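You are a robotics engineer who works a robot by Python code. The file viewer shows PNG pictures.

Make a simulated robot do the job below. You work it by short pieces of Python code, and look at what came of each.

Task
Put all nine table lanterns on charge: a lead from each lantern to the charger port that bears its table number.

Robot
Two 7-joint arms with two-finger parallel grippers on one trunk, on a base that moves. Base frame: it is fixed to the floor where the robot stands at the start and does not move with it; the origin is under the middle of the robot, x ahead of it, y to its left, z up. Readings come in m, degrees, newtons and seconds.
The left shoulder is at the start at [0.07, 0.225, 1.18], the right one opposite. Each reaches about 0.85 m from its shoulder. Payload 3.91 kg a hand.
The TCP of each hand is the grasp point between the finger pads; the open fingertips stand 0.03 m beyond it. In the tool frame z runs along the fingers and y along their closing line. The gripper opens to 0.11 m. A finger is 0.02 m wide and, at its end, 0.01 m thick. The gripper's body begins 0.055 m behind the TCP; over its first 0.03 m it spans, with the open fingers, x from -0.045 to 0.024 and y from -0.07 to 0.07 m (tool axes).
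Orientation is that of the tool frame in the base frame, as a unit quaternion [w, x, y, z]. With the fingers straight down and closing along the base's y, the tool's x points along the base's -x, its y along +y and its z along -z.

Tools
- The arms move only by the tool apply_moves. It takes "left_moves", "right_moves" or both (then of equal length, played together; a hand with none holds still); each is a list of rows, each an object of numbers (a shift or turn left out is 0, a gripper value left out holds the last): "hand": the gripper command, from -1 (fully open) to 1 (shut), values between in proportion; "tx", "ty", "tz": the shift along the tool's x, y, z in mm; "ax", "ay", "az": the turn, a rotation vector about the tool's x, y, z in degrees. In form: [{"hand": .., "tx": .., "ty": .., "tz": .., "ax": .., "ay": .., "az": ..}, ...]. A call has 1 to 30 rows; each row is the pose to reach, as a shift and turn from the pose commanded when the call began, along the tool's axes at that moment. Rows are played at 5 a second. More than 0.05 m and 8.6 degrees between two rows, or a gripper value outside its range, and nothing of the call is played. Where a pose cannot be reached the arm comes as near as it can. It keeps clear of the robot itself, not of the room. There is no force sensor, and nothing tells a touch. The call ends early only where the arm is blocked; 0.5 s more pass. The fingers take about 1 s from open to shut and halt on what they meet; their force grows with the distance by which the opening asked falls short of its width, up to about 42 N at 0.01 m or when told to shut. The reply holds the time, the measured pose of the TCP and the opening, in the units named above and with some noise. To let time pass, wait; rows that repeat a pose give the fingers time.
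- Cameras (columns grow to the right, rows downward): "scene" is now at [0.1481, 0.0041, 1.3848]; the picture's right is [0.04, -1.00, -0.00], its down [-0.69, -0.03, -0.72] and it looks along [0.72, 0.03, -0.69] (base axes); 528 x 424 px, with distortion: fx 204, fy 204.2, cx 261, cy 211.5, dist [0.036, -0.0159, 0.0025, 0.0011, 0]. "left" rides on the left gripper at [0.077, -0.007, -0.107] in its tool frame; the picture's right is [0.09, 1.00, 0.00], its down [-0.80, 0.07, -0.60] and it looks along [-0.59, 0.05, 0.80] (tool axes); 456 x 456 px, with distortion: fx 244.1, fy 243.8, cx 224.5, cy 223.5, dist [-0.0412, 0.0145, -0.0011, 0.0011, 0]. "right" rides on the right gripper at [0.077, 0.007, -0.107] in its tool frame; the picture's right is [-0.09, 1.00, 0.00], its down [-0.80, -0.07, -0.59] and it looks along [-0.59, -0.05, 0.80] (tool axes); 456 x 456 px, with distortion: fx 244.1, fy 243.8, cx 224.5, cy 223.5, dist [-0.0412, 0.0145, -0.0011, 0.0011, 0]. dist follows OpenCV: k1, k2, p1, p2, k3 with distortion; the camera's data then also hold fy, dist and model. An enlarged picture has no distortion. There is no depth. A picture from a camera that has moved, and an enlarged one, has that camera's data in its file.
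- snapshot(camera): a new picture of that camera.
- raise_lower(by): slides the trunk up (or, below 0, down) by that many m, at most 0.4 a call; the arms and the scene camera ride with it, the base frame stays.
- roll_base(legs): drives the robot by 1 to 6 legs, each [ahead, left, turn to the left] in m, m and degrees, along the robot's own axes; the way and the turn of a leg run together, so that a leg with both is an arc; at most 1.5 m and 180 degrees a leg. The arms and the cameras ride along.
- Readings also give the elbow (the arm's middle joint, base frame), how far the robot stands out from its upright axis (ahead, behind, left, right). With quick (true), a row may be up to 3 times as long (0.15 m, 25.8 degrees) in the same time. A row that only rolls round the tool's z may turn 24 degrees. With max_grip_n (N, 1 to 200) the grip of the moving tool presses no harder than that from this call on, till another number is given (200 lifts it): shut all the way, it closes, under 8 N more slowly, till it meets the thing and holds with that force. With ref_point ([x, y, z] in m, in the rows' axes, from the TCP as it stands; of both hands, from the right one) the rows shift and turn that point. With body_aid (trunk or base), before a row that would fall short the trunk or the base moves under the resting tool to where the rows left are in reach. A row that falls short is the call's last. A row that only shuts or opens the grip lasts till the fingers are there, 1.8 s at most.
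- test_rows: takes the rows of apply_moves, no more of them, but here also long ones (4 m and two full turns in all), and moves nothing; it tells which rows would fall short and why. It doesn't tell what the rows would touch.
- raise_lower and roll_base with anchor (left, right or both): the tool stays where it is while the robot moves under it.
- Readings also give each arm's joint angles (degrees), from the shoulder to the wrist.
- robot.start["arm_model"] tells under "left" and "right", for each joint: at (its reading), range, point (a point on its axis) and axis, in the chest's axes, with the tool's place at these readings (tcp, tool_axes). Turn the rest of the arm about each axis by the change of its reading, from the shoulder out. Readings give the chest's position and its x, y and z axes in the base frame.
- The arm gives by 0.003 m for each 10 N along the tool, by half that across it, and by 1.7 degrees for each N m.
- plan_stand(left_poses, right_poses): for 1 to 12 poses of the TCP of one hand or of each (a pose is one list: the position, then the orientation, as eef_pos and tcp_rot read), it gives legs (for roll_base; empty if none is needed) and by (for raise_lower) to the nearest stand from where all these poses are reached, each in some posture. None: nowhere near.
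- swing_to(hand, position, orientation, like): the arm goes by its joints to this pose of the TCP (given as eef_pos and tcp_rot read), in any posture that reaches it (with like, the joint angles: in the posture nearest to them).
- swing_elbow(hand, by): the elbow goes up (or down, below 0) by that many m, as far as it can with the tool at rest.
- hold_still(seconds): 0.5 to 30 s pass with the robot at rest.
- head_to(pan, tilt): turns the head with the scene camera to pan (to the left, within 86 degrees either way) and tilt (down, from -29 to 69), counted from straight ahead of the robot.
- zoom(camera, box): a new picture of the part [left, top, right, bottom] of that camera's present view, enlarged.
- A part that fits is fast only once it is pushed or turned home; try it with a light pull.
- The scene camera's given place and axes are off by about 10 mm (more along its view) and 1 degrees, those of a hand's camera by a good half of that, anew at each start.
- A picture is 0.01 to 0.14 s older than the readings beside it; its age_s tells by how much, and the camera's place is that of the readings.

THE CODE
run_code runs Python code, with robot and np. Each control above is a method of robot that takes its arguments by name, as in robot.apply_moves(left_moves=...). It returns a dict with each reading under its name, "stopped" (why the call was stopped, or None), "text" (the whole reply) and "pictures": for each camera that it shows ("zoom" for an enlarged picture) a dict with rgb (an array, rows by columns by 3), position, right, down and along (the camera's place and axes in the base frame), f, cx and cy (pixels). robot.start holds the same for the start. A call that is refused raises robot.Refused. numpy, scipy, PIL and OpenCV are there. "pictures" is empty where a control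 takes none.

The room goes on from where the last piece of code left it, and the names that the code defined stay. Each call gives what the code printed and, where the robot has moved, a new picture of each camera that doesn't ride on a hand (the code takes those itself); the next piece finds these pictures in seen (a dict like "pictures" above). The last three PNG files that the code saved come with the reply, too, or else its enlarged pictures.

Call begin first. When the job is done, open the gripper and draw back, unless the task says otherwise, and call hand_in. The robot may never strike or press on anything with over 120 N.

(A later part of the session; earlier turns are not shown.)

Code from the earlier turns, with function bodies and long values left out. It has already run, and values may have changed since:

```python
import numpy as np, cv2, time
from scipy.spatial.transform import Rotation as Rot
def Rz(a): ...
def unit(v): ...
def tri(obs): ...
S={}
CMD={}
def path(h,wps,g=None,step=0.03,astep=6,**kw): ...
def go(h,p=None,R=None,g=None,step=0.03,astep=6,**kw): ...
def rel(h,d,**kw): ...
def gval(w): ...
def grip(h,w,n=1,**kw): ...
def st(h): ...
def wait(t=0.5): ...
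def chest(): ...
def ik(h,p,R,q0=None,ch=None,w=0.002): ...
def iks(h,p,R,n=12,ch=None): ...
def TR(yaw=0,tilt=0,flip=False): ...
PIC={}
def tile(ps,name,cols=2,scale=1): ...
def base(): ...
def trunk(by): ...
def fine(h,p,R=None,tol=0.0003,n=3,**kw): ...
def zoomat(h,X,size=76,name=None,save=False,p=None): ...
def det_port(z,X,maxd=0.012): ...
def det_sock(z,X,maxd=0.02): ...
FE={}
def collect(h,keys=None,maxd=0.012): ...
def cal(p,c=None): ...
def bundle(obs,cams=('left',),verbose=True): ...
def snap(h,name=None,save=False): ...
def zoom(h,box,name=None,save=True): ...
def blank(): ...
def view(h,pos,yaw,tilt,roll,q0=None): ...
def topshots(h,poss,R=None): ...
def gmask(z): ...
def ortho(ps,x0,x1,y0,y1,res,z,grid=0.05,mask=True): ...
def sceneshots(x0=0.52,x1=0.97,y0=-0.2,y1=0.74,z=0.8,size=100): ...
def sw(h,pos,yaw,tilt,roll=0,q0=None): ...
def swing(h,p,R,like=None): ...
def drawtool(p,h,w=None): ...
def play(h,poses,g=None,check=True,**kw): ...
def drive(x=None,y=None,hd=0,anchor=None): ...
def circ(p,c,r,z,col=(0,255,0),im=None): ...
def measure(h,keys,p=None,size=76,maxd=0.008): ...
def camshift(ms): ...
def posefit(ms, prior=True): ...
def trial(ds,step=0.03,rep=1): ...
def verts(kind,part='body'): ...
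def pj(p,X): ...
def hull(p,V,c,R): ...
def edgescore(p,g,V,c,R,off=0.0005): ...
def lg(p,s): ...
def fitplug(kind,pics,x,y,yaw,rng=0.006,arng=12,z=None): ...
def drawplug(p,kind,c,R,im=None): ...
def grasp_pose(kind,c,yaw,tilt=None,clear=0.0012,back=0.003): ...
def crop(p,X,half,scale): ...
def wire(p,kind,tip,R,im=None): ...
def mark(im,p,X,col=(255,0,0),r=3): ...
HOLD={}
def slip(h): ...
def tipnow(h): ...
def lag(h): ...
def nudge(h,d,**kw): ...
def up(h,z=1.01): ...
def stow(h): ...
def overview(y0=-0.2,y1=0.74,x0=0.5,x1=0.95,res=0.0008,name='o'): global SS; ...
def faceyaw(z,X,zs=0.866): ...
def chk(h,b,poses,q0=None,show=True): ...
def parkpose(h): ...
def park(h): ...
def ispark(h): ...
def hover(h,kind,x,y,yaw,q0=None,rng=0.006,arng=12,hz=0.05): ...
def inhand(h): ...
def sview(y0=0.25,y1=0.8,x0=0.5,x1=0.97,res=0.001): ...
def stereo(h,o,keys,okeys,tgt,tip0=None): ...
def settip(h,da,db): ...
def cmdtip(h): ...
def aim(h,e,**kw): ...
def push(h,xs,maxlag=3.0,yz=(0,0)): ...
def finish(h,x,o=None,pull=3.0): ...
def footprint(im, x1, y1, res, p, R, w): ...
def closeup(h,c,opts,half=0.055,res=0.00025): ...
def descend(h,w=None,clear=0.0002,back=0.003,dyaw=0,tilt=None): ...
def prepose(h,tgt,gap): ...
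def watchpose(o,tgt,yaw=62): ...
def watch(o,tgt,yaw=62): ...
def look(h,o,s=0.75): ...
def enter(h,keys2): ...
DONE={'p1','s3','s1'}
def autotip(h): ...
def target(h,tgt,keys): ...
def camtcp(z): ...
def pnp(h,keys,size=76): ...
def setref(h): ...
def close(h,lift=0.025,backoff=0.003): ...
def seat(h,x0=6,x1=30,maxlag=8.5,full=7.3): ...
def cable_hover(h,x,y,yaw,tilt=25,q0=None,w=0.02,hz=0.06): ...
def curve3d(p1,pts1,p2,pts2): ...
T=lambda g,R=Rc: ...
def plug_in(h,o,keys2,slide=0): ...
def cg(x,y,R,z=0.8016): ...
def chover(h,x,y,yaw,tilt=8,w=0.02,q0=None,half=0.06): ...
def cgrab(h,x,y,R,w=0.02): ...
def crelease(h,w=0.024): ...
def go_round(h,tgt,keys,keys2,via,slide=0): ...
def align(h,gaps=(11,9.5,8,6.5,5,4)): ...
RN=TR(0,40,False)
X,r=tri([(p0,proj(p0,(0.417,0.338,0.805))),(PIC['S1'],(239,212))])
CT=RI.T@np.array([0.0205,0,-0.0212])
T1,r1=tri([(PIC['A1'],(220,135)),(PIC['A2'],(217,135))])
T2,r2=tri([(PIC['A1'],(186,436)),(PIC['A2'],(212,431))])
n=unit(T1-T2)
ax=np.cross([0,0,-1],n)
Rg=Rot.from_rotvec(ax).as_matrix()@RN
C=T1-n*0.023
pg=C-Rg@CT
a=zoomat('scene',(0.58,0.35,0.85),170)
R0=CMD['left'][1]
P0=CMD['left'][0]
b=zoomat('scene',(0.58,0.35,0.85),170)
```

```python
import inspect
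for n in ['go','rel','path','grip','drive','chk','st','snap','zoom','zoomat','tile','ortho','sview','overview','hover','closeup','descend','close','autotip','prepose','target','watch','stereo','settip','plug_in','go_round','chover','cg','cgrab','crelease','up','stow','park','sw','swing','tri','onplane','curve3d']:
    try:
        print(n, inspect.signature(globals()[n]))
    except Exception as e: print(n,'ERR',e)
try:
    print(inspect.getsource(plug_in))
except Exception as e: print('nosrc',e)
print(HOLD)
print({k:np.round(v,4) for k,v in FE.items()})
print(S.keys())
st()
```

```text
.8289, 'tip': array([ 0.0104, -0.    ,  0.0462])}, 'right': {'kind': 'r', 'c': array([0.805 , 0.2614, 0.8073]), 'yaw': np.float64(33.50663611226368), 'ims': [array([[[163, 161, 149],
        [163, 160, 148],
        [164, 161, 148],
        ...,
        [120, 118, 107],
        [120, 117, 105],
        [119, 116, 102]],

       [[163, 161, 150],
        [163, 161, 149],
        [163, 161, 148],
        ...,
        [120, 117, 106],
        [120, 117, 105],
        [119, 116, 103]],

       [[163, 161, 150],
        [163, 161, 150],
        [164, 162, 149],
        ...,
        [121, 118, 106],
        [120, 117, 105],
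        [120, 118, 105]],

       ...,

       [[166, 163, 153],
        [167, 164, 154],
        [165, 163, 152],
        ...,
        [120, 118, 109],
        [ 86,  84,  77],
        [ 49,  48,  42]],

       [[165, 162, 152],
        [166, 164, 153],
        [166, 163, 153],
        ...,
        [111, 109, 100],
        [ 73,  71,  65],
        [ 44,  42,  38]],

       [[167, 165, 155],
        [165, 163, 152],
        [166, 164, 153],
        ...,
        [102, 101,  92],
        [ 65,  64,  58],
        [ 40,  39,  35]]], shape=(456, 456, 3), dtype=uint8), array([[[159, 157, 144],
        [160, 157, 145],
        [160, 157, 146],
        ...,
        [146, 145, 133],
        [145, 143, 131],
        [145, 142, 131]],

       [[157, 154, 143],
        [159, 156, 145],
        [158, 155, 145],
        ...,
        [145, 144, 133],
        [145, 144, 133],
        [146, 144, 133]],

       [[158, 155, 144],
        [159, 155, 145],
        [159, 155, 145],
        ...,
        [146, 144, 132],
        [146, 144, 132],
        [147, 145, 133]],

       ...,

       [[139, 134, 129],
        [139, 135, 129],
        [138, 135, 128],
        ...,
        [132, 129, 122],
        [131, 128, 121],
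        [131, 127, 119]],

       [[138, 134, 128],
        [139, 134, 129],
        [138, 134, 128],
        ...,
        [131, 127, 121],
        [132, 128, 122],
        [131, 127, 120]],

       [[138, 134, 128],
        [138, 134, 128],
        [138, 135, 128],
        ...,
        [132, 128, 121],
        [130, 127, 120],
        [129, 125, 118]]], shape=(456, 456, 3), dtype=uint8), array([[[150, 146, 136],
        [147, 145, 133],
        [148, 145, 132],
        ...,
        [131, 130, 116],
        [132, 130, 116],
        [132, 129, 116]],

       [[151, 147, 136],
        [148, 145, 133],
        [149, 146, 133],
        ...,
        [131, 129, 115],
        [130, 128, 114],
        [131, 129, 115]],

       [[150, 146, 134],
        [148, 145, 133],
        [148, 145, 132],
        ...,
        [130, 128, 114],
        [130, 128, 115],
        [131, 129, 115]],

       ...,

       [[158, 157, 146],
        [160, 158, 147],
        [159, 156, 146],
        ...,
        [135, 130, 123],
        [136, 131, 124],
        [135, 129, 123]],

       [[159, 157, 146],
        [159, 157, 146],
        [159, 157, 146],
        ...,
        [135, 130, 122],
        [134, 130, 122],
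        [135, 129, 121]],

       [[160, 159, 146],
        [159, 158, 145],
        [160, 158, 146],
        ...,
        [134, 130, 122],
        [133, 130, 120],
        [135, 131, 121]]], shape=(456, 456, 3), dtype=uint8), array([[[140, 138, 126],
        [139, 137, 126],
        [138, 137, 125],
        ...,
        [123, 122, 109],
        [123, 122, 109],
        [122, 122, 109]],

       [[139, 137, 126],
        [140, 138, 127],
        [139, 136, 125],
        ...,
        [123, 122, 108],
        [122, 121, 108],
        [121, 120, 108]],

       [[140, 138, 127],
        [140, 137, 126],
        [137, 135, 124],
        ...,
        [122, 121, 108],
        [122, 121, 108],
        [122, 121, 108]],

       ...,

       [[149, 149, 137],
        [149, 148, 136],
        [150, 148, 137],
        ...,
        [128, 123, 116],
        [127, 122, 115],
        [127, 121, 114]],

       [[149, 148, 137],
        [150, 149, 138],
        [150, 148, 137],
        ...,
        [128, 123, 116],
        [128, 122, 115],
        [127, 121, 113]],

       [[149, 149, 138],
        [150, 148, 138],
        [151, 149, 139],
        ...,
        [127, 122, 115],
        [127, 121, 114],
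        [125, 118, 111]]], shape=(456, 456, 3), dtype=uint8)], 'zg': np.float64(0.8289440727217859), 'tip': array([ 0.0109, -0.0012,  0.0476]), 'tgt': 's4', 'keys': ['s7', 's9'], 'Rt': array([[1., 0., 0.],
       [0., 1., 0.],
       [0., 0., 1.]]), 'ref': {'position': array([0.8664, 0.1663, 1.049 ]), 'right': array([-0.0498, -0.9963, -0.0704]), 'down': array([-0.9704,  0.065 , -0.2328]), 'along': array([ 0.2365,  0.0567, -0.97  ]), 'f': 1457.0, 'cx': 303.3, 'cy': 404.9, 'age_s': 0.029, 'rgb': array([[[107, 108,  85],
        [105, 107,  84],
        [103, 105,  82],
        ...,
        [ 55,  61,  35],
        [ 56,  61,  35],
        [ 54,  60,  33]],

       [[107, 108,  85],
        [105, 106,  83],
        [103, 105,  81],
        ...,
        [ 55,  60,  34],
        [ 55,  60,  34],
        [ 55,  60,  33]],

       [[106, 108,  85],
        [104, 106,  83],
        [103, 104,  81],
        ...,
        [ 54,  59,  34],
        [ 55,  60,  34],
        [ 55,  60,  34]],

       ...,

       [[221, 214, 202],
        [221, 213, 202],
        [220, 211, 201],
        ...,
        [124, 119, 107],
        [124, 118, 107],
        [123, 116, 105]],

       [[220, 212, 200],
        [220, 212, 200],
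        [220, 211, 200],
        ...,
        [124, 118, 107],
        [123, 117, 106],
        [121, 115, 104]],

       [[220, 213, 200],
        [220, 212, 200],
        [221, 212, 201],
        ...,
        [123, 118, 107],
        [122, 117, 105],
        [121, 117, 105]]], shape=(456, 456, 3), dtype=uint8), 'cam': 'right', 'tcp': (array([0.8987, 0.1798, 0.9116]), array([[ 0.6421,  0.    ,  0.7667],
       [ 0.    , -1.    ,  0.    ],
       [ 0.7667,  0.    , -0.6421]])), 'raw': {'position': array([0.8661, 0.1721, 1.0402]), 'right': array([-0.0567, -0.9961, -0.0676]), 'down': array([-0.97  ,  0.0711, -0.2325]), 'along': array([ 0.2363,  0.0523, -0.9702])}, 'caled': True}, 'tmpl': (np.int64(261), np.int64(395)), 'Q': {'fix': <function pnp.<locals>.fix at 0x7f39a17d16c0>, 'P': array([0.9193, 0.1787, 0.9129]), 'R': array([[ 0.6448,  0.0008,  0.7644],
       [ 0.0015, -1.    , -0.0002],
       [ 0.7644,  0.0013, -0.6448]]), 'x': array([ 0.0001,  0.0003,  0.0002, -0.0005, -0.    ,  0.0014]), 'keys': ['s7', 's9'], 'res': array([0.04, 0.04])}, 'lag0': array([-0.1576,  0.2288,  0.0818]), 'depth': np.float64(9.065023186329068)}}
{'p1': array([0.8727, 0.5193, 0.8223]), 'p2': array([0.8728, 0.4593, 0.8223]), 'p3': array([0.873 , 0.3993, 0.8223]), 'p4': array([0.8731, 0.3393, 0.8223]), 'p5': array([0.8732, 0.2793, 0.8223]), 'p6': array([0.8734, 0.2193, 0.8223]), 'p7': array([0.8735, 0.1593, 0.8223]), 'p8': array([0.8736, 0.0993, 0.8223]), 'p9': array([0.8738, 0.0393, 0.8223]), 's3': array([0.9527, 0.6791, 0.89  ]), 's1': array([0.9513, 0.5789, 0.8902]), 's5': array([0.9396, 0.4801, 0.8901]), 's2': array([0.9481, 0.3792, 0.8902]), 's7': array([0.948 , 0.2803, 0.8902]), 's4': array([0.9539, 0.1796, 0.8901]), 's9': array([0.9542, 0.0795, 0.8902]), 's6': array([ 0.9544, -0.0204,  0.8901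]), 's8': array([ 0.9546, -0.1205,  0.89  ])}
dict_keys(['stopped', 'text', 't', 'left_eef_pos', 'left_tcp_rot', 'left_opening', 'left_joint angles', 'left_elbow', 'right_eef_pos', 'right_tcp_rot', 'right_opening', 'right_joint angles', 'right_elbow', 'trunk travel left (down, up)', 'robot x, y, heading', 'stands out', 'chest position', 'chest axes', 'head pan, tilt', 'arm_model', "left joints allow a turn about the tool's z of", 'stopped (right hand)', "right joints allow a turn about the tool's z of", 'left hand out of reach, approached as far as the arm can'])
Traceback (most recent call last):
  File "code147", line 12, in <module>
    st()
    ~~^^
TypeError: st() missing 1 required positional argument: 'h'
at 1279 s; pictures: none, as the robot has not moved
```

```python
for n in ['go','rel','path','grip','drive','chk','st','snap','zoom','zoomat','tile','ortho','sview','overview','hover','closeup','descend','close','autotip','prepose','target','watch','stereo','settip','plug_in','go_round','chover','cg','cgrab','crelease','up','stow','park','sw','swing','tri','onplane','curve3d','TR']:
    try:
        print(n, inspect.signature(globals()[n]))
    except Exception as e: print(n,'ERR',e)
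print({k:v for k,v in HOLD['left'].items() if k in ('kind','c','yaw','tip','zg','tgt','keys')})
st('left');st('right')
print(S['robot x, y, heading'],S['trunk travel left (down, up)'])
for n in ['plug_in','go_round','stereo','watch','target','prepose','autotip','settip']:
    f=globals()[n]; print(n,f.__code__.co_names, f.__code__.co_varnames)
```

```text
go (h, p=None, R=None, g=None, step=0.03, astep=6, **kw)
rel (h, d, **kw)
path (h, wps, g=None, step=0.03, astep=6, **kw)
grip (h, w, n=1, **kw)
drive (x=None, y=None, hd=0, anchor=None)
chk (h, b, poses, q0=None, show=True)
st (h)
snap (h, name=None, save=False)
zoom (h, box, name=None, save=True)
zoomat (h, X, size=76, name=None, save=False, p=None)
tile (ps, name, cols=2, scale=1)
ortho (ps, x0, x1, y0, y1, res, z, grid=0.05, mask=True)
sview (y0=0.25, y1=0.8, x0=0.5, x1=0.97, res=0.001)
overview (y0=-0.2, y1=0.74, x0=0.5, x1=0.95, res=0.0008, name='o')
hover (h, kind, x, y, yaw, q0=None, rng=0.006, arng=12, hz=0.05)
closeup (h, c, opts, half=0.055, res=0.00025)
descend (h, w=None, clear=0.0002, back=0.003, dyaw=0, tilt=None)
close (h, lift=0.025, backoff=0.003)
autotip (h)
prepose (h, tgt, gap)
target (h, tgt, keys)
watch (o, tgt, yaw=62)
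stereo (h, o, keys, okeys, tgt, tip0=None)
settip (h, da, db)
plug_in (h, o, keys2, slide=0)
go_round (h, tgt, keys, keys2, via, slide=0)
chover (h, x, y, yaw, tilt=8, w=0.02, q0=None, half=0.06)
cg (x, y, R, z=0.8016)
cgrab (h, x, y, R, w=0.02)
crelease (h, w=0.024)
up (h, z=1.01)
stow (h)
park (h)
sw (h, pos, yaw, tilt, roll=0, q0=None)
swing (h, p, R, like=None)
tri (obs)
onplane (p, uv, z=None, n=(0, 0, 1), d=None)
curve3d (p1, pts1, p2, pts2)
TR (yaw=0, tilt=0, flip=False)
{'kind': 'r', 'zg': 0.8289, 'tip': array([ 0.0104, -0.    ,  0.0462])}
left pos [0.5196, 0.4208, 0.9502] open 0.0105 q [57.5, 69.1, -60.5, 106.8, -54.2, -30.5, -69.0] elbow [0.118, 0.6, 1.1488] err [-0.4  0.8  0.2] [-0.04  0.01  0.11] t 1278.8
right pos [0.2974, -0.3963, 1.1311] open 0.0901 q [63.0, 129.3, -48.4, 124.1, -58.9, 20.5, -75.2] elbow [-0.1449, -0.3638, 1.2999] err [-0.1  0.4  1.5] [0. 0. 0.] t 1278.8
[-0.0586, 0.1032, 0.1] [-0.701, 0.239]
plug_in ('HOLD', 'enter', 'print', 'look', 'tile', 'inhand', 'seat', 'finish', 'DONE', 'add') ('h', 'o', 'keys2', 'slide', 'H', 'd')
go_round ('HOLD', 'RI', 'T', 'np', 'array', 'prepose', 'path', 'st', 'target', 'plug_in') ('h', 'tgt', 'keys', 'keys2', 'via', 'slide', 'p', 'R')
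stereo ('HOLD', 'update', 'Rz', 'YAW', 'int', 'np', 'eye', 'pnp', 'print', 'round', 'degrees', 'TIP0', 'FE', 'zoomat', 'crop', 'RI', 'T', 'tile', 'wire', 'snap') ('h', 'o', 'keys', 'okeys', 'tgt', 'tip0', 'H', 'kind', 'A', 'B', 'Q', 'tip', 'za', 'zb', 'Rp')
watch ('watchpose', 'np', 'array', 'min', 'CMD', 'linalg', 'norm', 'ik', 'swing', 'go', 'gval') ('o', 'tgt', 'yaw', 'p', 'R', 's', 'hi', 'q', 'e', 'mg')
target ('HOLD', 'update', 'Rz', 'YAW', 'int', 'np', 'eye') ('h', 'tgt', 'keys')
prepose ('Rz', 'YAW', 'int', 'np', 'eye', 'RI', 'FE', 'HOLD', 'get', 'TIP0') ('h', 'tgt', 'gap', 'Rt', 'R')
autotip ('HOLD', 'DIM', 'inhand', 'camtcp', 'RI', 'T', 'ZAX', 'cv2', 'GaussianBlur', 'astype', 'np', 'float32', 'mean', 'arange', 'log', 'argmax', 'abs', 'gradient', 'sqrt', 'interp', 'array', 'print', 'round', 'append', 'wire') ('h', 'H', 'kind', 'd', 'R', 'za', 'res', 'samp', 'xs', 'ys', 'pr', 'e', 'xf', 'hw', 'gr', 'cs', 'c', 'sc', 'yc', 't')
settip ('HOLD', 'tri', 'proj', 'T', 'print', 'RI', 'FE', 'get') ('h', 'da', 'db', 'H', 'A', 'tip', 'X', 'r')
at 1279 s; pictures: none, as the robot has not moved
```

```python
a=snap('scene'); b=snap('left')
z=zoom('scene',[60,60,400,330],'z')
tile([b],'a',1,1.5)
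```

```text
at 1279 s; pictures: z.png, a.png
```

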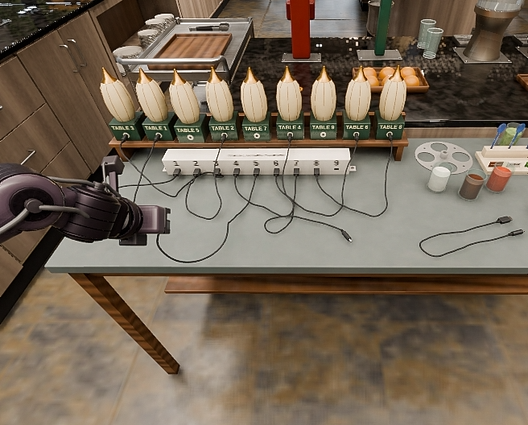

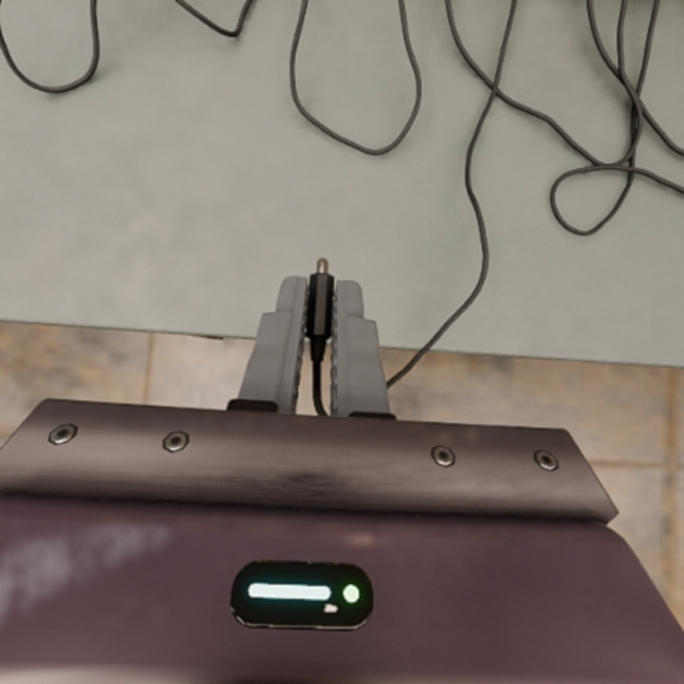

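```python
drive(0.2,0.17); st('left')
p,R=prepose('left','s5',0.012)
print(p)
q0=S['left_joint angles']
for by in [0.17,0.22,0.27]:
    print(by); chk('left',(0.2,by,0),[(p,R),(p+[0.04,0,0],R)],q0)
b=snap('left'); tile([b],'a',1,1.5)
```

```text
left pos [0.7784, 0.4864, 0.95] open 0.0105 q [57.5, 69.1, -60.5, 106.8, -54.3, -30.5, -68.9] elbow [0.3765, 0.6678, 1.1514] err [0. 0. 0.] [0. 0. 0.] t 1282.1
[0.8855 0.4796 0.9118]
0.17
   left (0.2, 0.17, 0) [0.89 0.48 0.91] [ 56.  55. -65.  85. -31. -31. -88.] mg50 elbow [0.43 0.63 1.11]
   left (0.2, 0.17, 0) [0.93 0.48 0.91] [ 61.  48. -68.  74. -31. -28. -90.] mg39 elbow [0.46 0.61 1.11]
0.22
   left (0.2, 0.22, 0) [0.89 0.48 0.91] [ 57.  50. -66.  87. -32. -38. -86.] mg52 elbow [0.45 0.66 1.1 ]
   left (0.2, 0.22, 0) [0.93 0.48 0.91] [ 61.  44. -68.  75. -31. -34. -89.] mg40 elbow [0.47 0.64 1.1 ]
0.27
   left (0.2, 0.27, 0) [0.89 0.48 0.91] [ 57.  44. -67.  87. -32. -43. -84.] mg52 elbow [0.47 0.69 1.09]
   left (0.2, 0.27, 0) [0.93 0.48 0.91] [ 62.  38. -69.  76. -31. -39. -87.] mg41 elbow [0.49 0.67 1.1 ]
at 1282 s; pictures: scene, a.png
```

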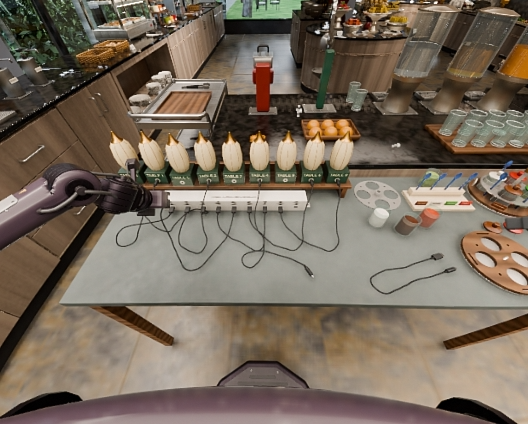

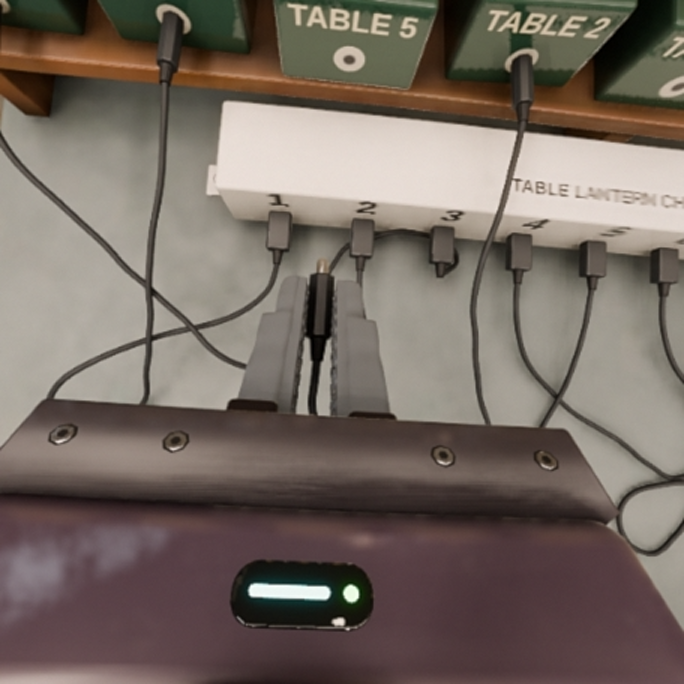

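```python
drive(0.2,0.27,anchor='left')
p,R=prepose('left','s5',0.016)
path('left',[(np.array([0.83,0.48,0.935]),R),(p,R)],step=0.02); st('left')
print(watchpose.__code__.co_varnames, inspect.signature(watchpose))
watch('right','s5'); st('right')
a=snap('left'); b=snap('right'); tile([a,b],'a',2,1.5)
```

```text
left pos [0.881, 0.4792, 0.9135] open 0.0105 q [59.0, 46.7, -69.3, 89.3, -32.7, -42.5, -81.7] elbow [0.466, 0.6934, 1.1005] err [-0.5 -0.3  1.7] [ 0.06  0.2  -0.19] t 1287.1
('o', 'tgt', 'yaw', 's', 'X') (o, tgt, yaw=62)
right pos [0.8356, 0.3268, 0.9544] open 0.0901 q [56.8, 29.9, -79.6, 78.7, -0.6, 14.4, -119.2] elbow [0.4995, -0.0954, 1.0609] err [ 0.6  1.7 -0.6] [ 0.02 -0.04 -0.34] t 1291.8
at 1292 s; pictures: scene, a.png
```

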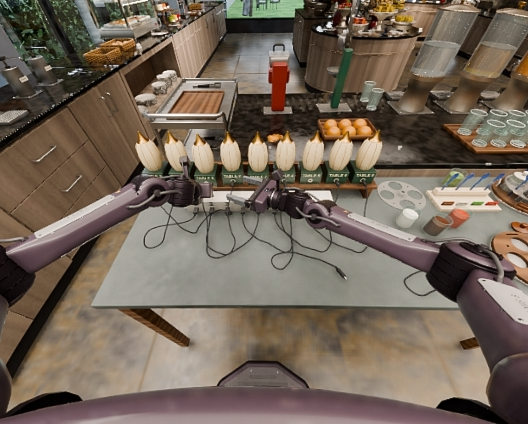

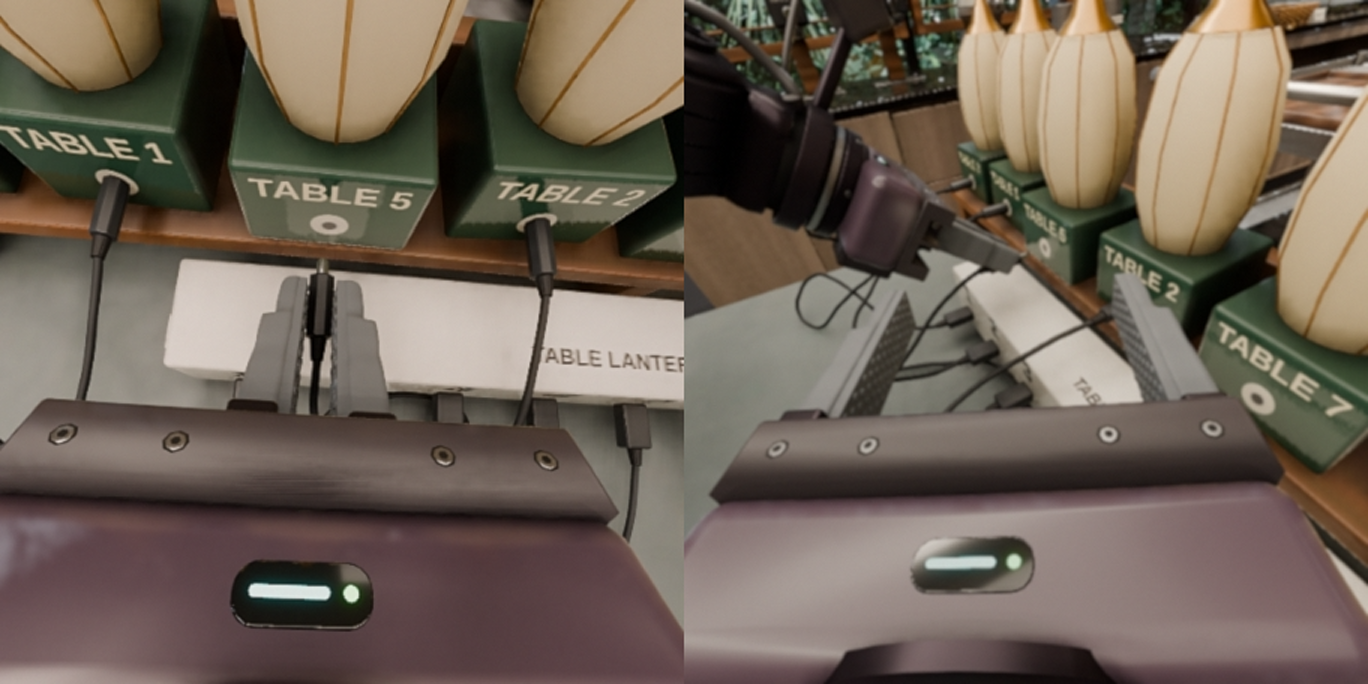

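```python
target('left','s5',['s5'])
stereo('left','right',['s5'],['s5','s7'],'s5',HOLD['left']['tip'])
```

```text
['s5'] [0.] [-1.5 -0.2 -0.8] [-0.    0.01 -0.  ]
['s5', 's7'] [0.01 0.01] [ 0.4  0.6 -1.1] [-0.02  0.    0.02]
tip [-17.4323   1.1604   0.0478]
at 1292 s; pictures: a.png
```

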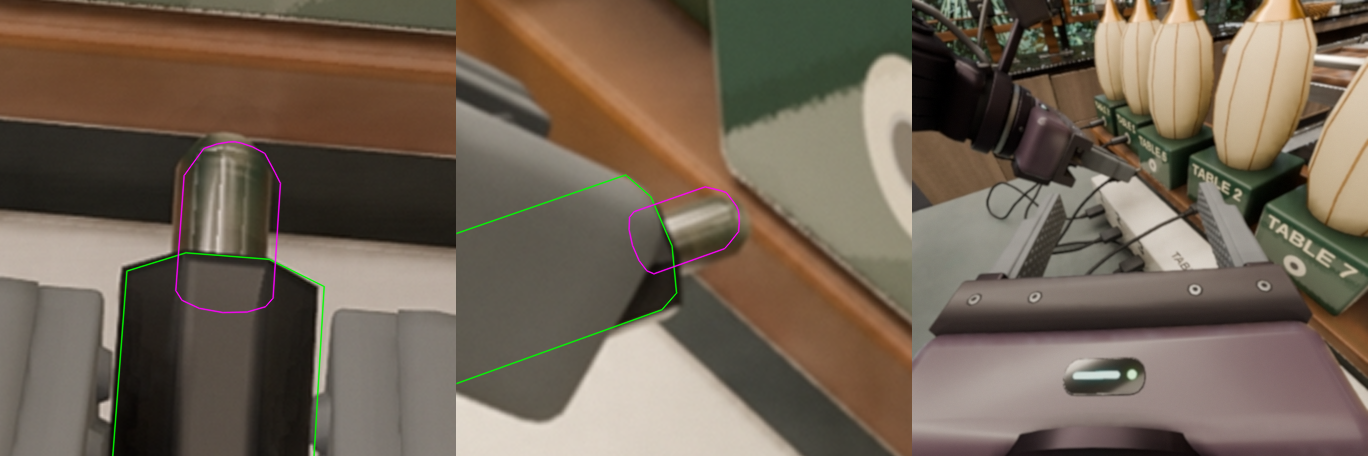

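```python
settip('left',(-4,-7),(8,6))
stereo('left','right',['s5'],['s5','s7'],'s5',HOLD['left']['tip'])
```

```text
res [0.01, 0.01] tip in hand [ 42.9682   0.2534 -22.6994] rel [-16.5685   1.4174  -0.9545] zg 0.8289
['s5'] [0.] [-1.5 -0.2 -0.8] [-0.    0.01 -0.  ]
['s5', 's7'] [0.01 0.01] [ 0.4  0.6 -1.1] [-0.02  0.    0.02]
tip [-16.5696   1.4171  -0.9551]
at 1292 s; pictures: a.png
```

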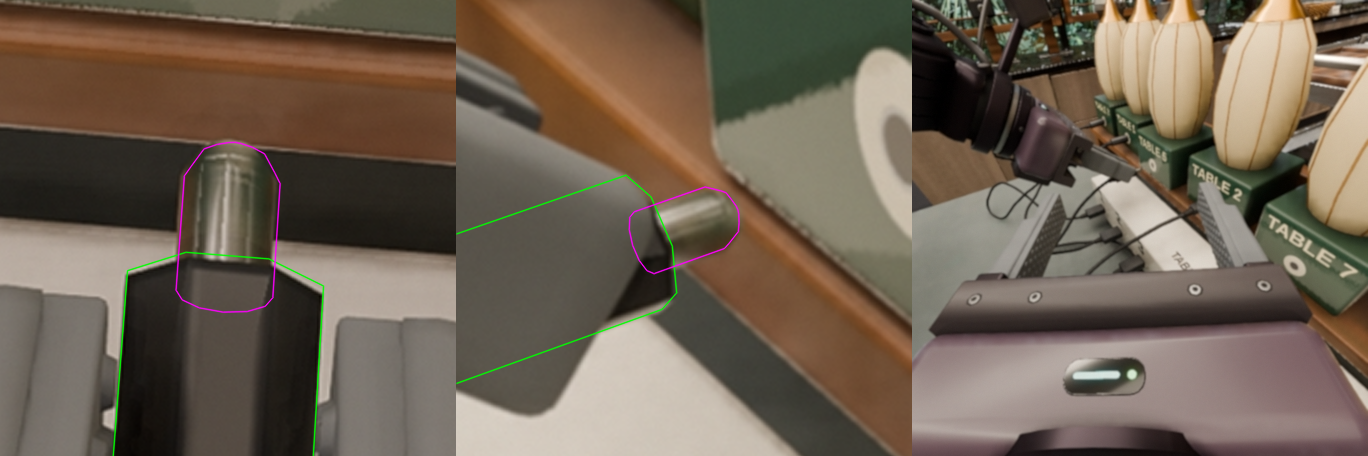

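```python
target('left','s5',['s5'])
plug_in('left','right',[],13)
```

```text
align [[-11.2, -0.8, -0.9], [-10.3, -1.4, 0.7], [-8.8, -0.9, 0.3], [-5.7, -0.2, -1.4], [-5.2, 0.4, -0.3], [-5.0, 0.1, -0.3]] lag0 [ 2.  -0.3  0.5] ['s5']
 push -1.5:(-0.8 -1.4 0.4) 0.0:(0.8 -0.2 0.1) 1.5:(2.3 -0.8 -0.2) 3.0:(3.3 -0.1 -0.5) 4.5:(4.0 -0.7 0.5)
 seat 6.0:(5.9 0.2 0.4) 7.5:(6.1 -0.6 0.5) 9.0:(6.5 -0.4 0.5) 10.5:(7.7 -0.9 0.9) 12.0:(9.6 -1.0 1.8) 13.5:(11.9 -0.0 0.6) 15.0:(13.1 -1.0 0.6) 16.5:(15.1 -1.0 1.0) 18.0:(17.4 -1.5 0.5) 19.5:(20.0 -0.5 1.3) 21.0:(20.5 -0.7 1.6) 22.5:(20.8 -0.4 1.2) 24.0:(23.4 -0.6 1.0) 25.5:(24.4 -0.6 1.2) 27.0:(24.5 -0.6 1.7) 28.5:(24.8 -0.5 1.1)
DEPTH? 24.84221679859057
at 1306 s; pictures: scene, a.png
```

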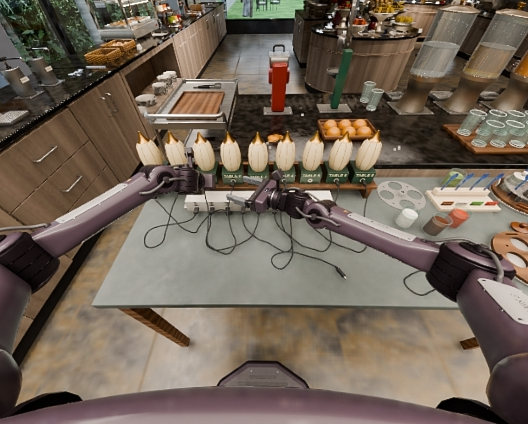

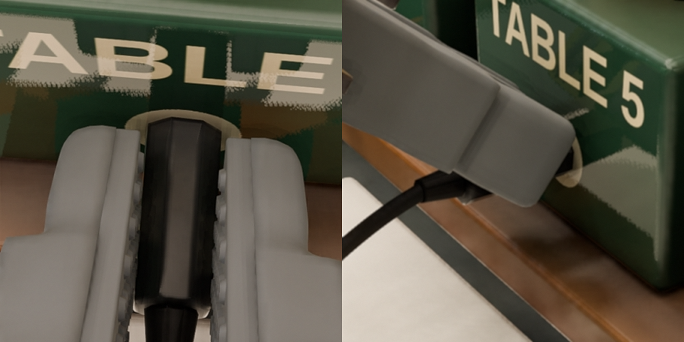

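```python
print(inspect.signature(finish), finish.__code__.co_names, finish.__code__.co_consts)
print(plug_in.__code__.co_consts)
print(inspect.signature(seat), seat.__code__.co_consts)
st('left')
```

```text
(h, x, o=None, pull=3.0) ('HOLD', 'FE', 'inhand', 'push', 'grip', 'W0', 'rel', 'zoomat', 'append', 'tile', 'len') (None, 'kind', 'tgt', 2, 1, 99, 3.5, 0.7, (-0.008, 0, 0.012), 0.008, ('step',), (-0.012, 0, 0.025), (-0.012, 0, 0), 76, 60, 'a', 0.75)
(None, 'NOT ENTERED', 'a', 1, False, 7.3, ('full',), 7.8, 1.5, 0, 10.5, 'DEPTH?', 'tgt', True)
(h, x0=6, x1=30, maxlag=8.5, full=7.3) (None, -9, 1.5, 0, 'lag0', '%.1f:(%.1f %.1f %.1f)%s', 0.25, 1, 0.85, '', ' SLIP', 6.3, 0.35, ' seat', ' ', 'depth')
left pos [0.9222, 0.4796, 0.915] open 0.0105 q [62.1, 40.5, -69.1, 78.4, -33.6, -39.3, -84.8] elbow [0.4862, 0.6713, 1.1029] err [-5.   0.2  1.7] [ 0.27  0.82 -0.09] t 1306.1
at 1306 s; pictures: none, as the robot has not moved
```

```python
finish('left',HOLD['left']['depth'],'right'); DONE.add('s5'); st('left'); print(DONE)
```

```text
push 26.8:(24.8 -0.5 1.1) 23.8:(25.2 -0.3 1.4) 21.8:(25.5 0.4 1.0)
 push 24.8:(24.7 -0.1 1.6) 28.3:(25.0 0.3 1.1) 25.5:(25.1 0.1 1.6)
left pos [0.9015, 0.4814, 0.9509] open 0.0253 q [62.8, 44.5, -65.6, 86.8, -40.3, -42.3, -79.9] elbow [0.4769, 0.6869, 1.1116] err [-2.7  2.   0.6] [ 0.06  0.1  -0.19] t 1312.0
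{'p8', 's2', 'p7', 's5', 's1', 'p4', 'p5', 's6', 'p3', 's8', 's4', 's3', 'p1', 'p2', 'p6'}
at 1312 s; pictures: scene, a.png
```

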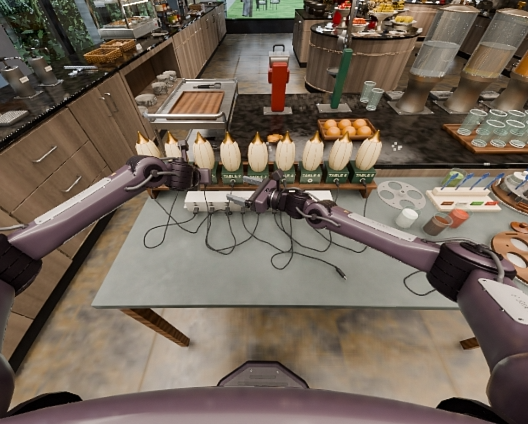

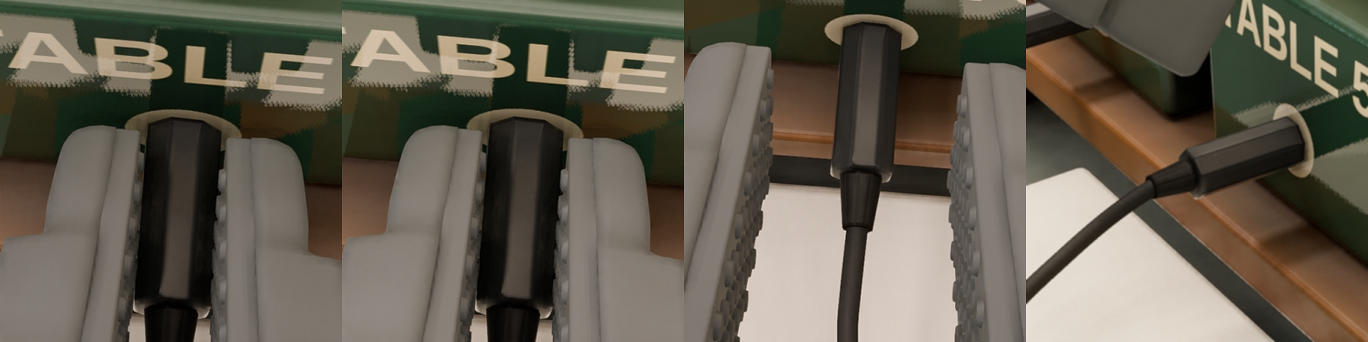

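```python
overview(-0.5,0.6,0.5,0.95,0.0008)
```

```text
at 1322 s; pictures: scene, o.png
```

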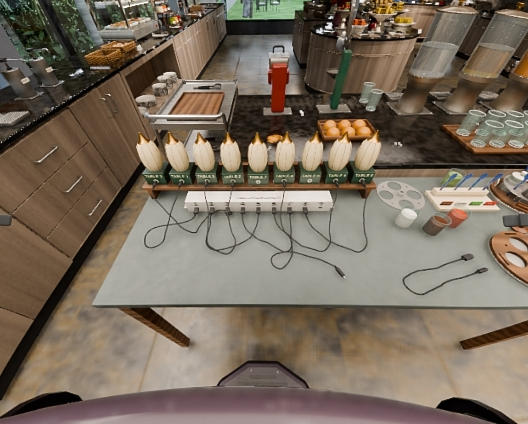

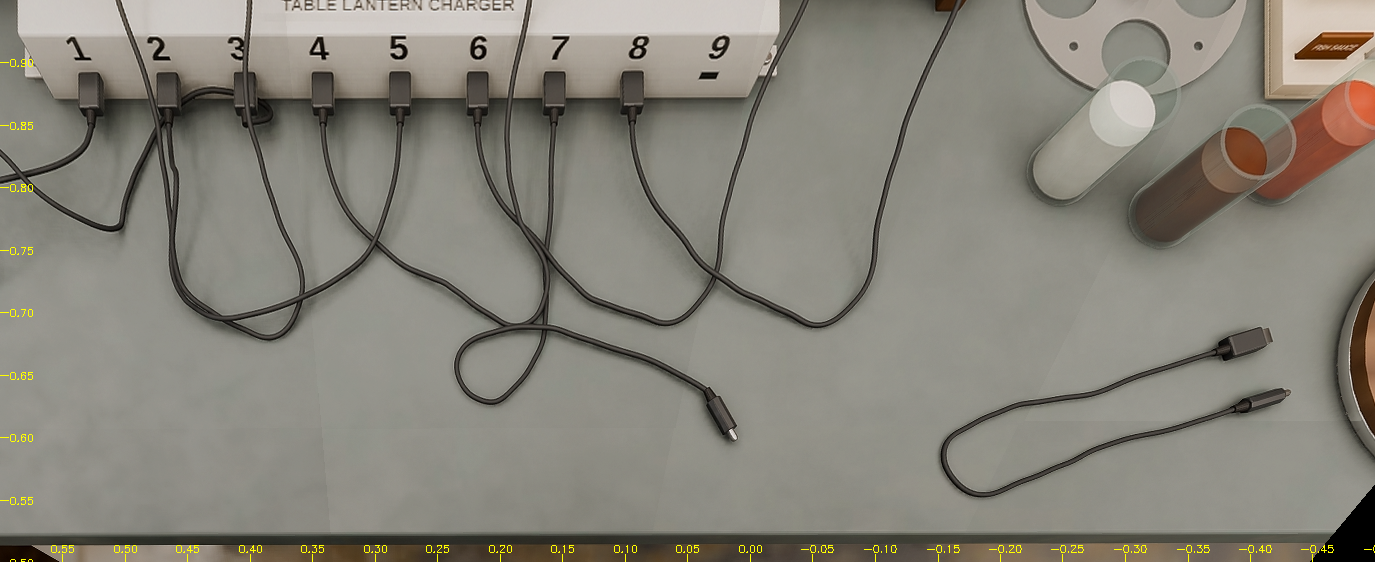

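```python
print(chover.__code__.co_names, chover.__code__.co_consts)
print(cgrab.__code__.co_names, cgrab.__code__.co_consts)
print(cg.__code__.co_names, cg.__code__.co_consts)
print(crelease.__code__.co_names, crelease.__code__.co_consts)
P=np.array([0.617,0.023,0.832])
for by in [0.27,0.2]:
  chk('right',(0.2,by,0),[(P,TR(y,0,True)) for y in (30,60,90,120,140)],[85,60,-100,95,-30,-20,-80])
for by in [-0.1,-0.2]:
  chk('left',(0.2,by,0),[(P,TR(y,0,True)) for y in (-150,-120,-90,-60,-30)],[80,60,-95,95,-30,30,-140])
```

```text
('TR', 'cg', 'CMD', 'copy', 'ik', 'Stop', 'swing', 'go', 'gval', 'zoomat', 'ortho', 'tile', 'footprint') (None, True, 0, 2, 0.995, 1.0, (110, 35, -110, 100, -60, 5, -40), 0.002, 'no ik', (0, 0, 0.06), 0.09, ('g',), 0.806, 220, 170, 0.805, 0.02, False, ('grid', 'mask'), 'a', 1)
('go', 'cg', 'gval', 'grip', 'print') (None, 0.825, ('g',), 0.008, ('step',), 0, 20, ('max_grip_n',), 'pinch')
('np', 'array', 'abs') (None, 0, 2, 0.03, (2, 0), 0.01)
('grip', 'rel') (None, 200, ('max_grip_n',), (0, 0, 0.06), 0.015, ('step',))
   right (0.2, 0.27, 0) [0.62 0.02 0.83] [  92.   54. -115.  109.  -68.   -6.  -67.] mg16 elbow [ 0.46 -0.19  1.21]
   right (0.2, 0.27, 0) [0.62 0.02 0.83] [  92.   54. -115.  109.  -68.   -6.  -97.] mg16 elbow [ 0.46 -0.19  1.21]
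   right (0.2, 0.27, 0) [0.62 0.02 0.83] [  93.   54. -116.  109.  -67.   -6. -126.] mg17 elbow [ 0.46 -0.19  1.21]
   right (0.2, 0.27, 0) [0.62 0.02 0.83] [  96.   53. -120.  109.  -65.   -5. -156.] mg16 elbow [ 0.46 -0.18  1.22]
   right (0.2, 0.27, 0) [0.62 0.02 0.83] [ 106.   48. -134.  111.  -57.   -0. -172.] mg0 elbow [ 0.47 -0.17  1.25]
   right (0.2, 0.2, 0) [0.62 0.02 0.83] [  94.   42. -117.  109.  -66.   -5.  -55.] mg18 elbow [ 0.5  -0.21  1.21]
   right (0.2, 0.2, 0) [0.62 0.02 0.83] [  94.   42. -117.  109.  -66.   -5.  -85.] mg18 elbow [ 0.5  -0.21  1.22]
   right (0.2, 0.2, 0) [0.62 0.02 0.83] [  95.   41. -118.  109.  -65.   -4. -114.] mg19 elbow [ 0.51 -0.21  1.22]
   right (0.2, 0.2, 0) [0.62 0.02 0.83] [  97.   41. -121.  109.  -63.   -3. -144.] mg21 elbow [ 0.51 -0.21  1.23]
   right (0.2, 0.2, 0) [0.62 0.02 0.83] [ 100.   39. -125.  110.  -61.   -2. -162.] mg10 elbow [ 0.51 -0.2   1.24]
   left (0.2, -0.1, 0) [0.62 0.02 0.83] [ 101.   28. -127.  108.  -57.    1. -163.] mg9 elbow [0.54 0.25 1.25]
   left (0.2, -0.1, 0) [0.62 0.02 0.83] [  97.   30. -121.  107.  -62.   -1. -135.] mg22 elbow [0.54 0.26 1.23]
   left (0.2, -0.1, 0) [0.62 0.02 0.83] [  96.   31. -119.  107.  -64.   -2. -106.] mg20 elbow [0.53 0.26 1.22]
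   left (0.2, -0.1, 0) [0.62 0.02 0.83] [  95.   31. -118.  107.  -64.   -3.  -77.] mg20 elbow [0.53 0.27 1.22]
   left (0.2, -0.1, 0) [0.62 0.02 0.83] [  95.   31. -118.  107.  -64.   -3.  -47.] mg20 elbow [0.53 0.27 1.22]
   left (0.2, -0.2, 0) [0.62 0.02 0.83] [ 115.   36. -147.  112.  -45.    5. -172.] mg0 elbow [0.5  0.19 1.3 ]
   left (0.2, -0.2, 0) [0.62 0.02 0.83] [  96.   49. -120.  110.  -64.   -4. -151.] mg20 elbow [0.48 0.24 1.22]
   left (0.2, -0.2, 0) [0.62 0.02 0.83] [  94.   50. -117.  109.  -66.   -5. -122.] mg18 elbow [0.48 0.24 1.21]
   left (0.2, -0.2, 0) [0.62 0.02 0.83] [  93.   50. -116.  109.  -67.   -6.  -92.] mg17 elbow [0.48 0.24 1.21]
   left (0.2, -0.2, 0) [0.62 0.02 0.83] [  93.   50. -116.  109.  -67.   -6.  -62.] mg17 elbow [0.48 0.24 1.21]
at 1322 s; pictures: none, as the robot has not moved
```

```python
drive(0.2,0.22)
Rc=chover('right',0.617,0.023,28,tilt=0,w=0.024,q0=[94,42,-117,109,-66,-5,-83]); st('right')
```

```text
right pos [0.6168, 0.0229, 0.8909] open 0.0901 q [110.8, 43.5, -126.7, 115.4, -63.9, 4.3, -50.1] elbow [0.4837, -0.201, 1.2834] err [-0.2 -0.1 -0.7] [ 0.    0.   -0.09] t 1329.3
at 1329 s; pictures: scene, a.png
```

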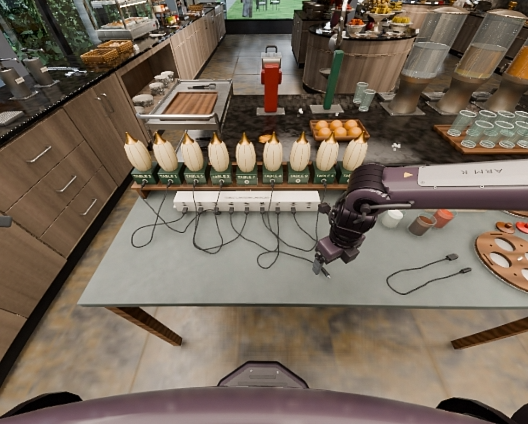

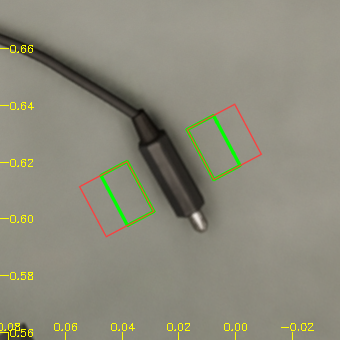

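```python
go('right',cg(0.614,0.0225,Rc,0.825),Rc,g=gval(0.024))
go('right',cg(0.614,0.0225,Rc,0.8022),Rc,step=0.008)
grip('right',0,max_grip_n=20); st('right')
rel('right',(0,0,0.012),step=0.008)
a=snap('right'); tile([a],'a',1,1.3)
```

```text
right pos [0.6137, 0.0221, 0.8326] open 0.011 q [98.7, 43.6, -122.9, 110.5, -62.8, -3.2, -53.7] elbow [0.4944, -0.2027, 1.2311] err [-0.3 -0.4  0.4] [-0.17  0.19 -0.09] t 1333.7
at 1334 s; pictures: scene, a.png
```

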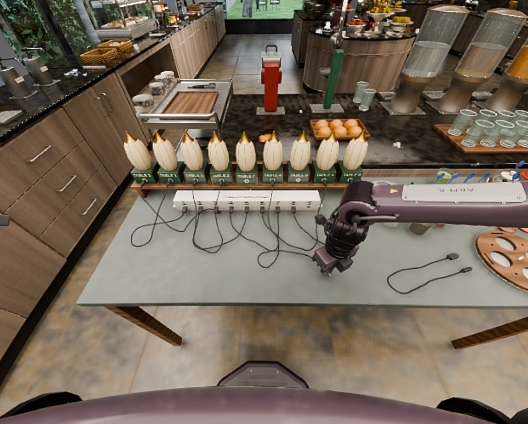

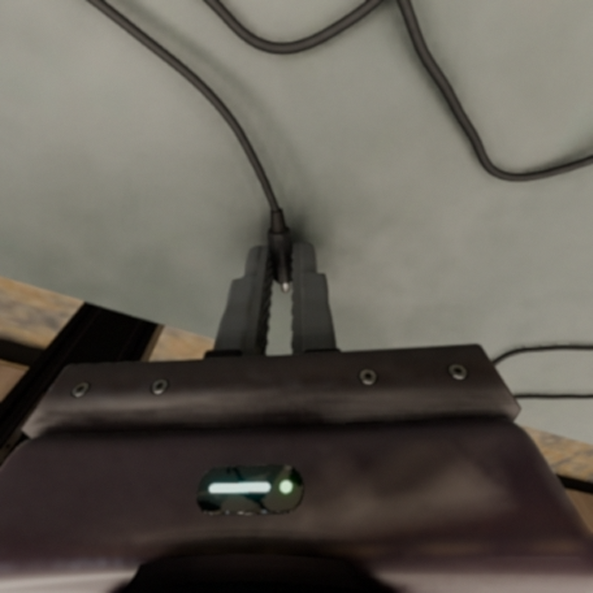

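```python
R1=TR(75,0,True); R2=TR(130,0,True)
path('right',[(cg(0.62,0.012,R1,0.815),R1),(cg(0.64,0.015,R2,0.815),R2)],step=0.01,astep=6)
go('right',cg(0.64,0.015,R2,0.8026),R2,step=0.006); st('right')
grip('right',0.02,max_grip_n=200)
rel('right',(0,0,0.06),step=0.015)
a=snap('right'); 
o=ortho([a],0.53,0.75,-0.1,0.28,0.0005,0.806); tile([a],'b',1,1.3); tile([o],'a',1,1)
```

```text
right pos [0.6403, 0.0149, 0.8332] open 0.011 q [104.1, 39.1, -130.9, 105.7, -56.6, 2.5, -156.8] elbow [0.5014, -0.1862, 1.2549] err [ 0.3 -0.1  0.6] [-0.11  0.3   0.05] t 1339.5
at 1342 s; pictures: scene, b.png, a.png
```

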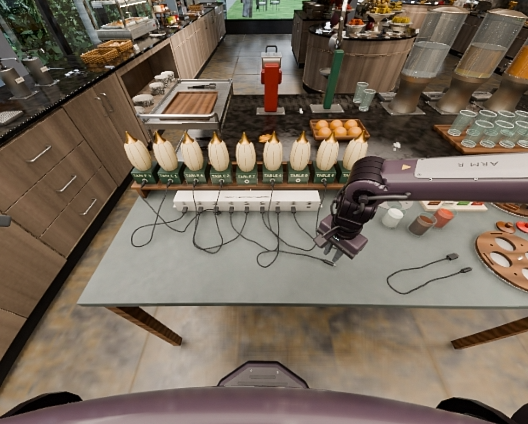

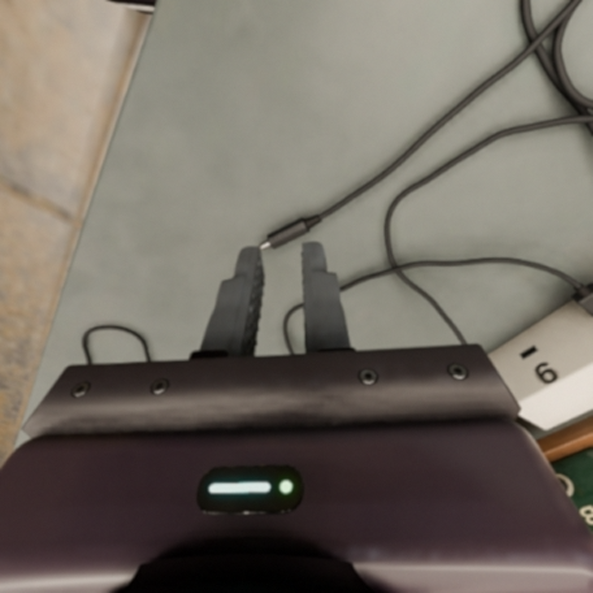

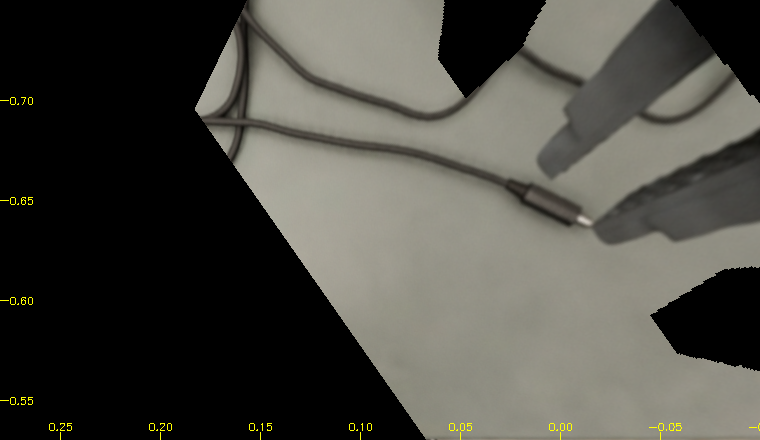

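```python
stow('right')
c=np.array([0.647,0.004,0.807])
for b in [(0.2,-0.1,0),(0.2,-0.2,0),(0.2,-0.3,0),(0.22,-0.15,0),(0.2,-0.1,-12),(0.2,-0.2,-12)]:
    poses=[]
    for y in (-118,-110):
        R=TR(y,50,True); d=np.array([np.cos(np.radians(y)),np.sin(np.radians(y)),0])
        poses.append((c-0.022*d+[0,0,0.022],R))
    chk('left',b,poses,[80,60,-95,95,-30,30,-140])
print(S['stands out'])
```

```text
<string>:15: RuntimeWarning: invalid value encountered in divide
   left (0.2, -0.1, 0) [0.66 0.02 0.83] [  87.   38. -124.   79.  -35.   52. -155.] mg17 elbow [0.51 0.3  1.19]
   left (0.2, -0.1, 0) [0.65 0.02 0.83] [  82.   45. -116.   84.  -37.   44. -152.] mg20 elbow [0.49 0.33 1.17]
   left (0.2, -0.2, 0) [0.66 0.02 0.83] [  93.   43. -137.   75.  -34.   62. -163.] mg9 elbow [0.5  0.22 1.21]
   left (0.2, -0.2, 0) [0.65 0.02 0.83] [  89.   51. -127.   79.  -39.   55. -162.] mg10 elbow [0.47 0.25 1.19]
   left (0.2, -0.3, 0) [0.66 0.02 0.83] [  94.   44. -147.   64.  -33.   73. -172.] mg-6 elbow [0.49 0.13 1.21]
   left (0.2, -0.3, 0) [0.65 0.02 0.83] [  95.   51. -144.   69.  -32.   69. -166.] mg3 elbow [0.47 0.15 1.21]
   left (0.22, -0.15, 0) [0.66 0.02 0.83] [  89.   45. -127.   82.  -39.   53. -162.] mg10 elbow [0.51 0.28 1.2 ]
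   left (0.22, -0.15, 0) [0.65 0.02 0.83] [  83.   52. -118.   87.  -41.   46. -158.] mg14 elbow [0.48 0.3  1.18]
   left (0.2, -0.1, -12) [0.66 0.02 0.83] [  82.   60. -116.   89.  -43.   45. -161.] mg11 elbow [0.53 0.32 1.18]
   left (0.2, -0.1, -12) [0.65 0.02 0.83] [  73.   66. -105.   94.  -42.   39. -156.] mg16 elbow [0.5  0.34 1.17]
   left (0.2, -0.2, -12) [0.66 0.02 0.83] [  94.   64. -134.   83.  -44.   56. -172.] mg0 elbow [0.51 0.23 1.21]
   left (0.2, -0.2, -12) [0.65 0.02 0.83] [  81.   72. -115.   87.  -48.   49. -170.] mg2 elbow [0.48 0.26 1.18]
[0.388, 0.265, 0.557, 0.557]
at 1346 s; pictures: scene
```

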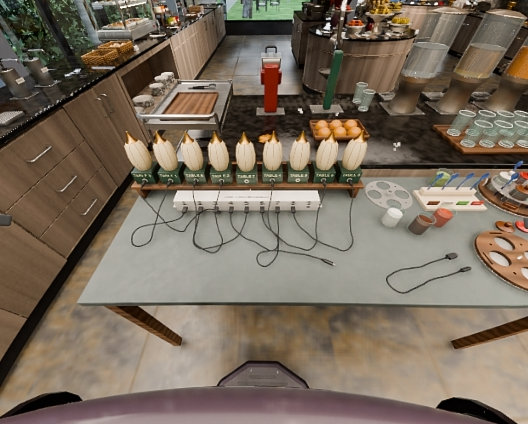

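```python
drive(0.2,-0.1)
c,yw=hover('left','r',0.647,0.004,-118,[87,38,-124,79,-35,52,-155],hz=0.06,arng=12); print(c,yw); st('left')
closeup('left',c,[('r',yw,50,0.003,0.024)])
```

```text
fit [0.6498 0.006  0.8073] -115.9 0.42 q [94.8, 43.4, -122.1, 88.1, -40.4, 51.2, -152.5]
[0.6498 0.006  0.8073] -115.88352288764388
left pos [0.6565, 0.0202, 0.8886] open 0.0697 q [94.8, 43.4, -122.1, 88.1, -40.4, 51.2, -152.5] elbow [0.5018, 0.3229, 1.217] err [ 0.3 -1.1 -0.1] [0.1  0.08 0.13] t 1355.0
at 1355 s; pictures: scene, a.png
```

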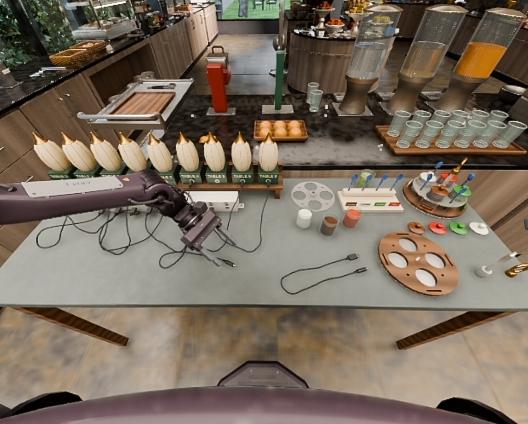

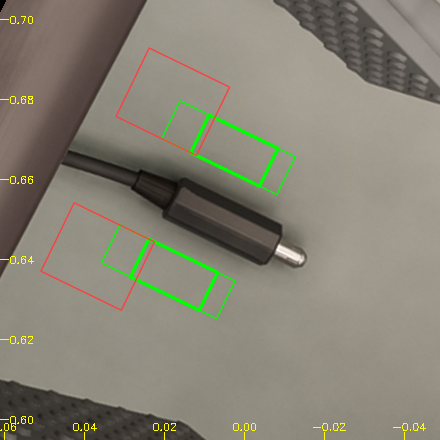

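```python
descend('left',0.024); close('left',0.03,0); st('left'); autotip('left')
```

```text
down [0.6579, 0.0222, 0.8291] [-0.  -0.8  0.2]
held 0.0108 0.0108 zg 0.8289
left pos [0.6585, 0.0235, 0.8582] open 0.0108 q [90.7, 42.7, -122.2, 85.4, -37.6, 49.7, -152.7] elbow [0.5015, 0.3171, 1.2012] err [ 0.6  0.5 -0.7] [-0.04  0.03  0.07] t 1360.6
tip in hand [ 41.6   0.5 -21.7]
at 1361 s; pictures: scene, 4942_zoom.png, 4947_zoom.png, 4948_zoom.png
```

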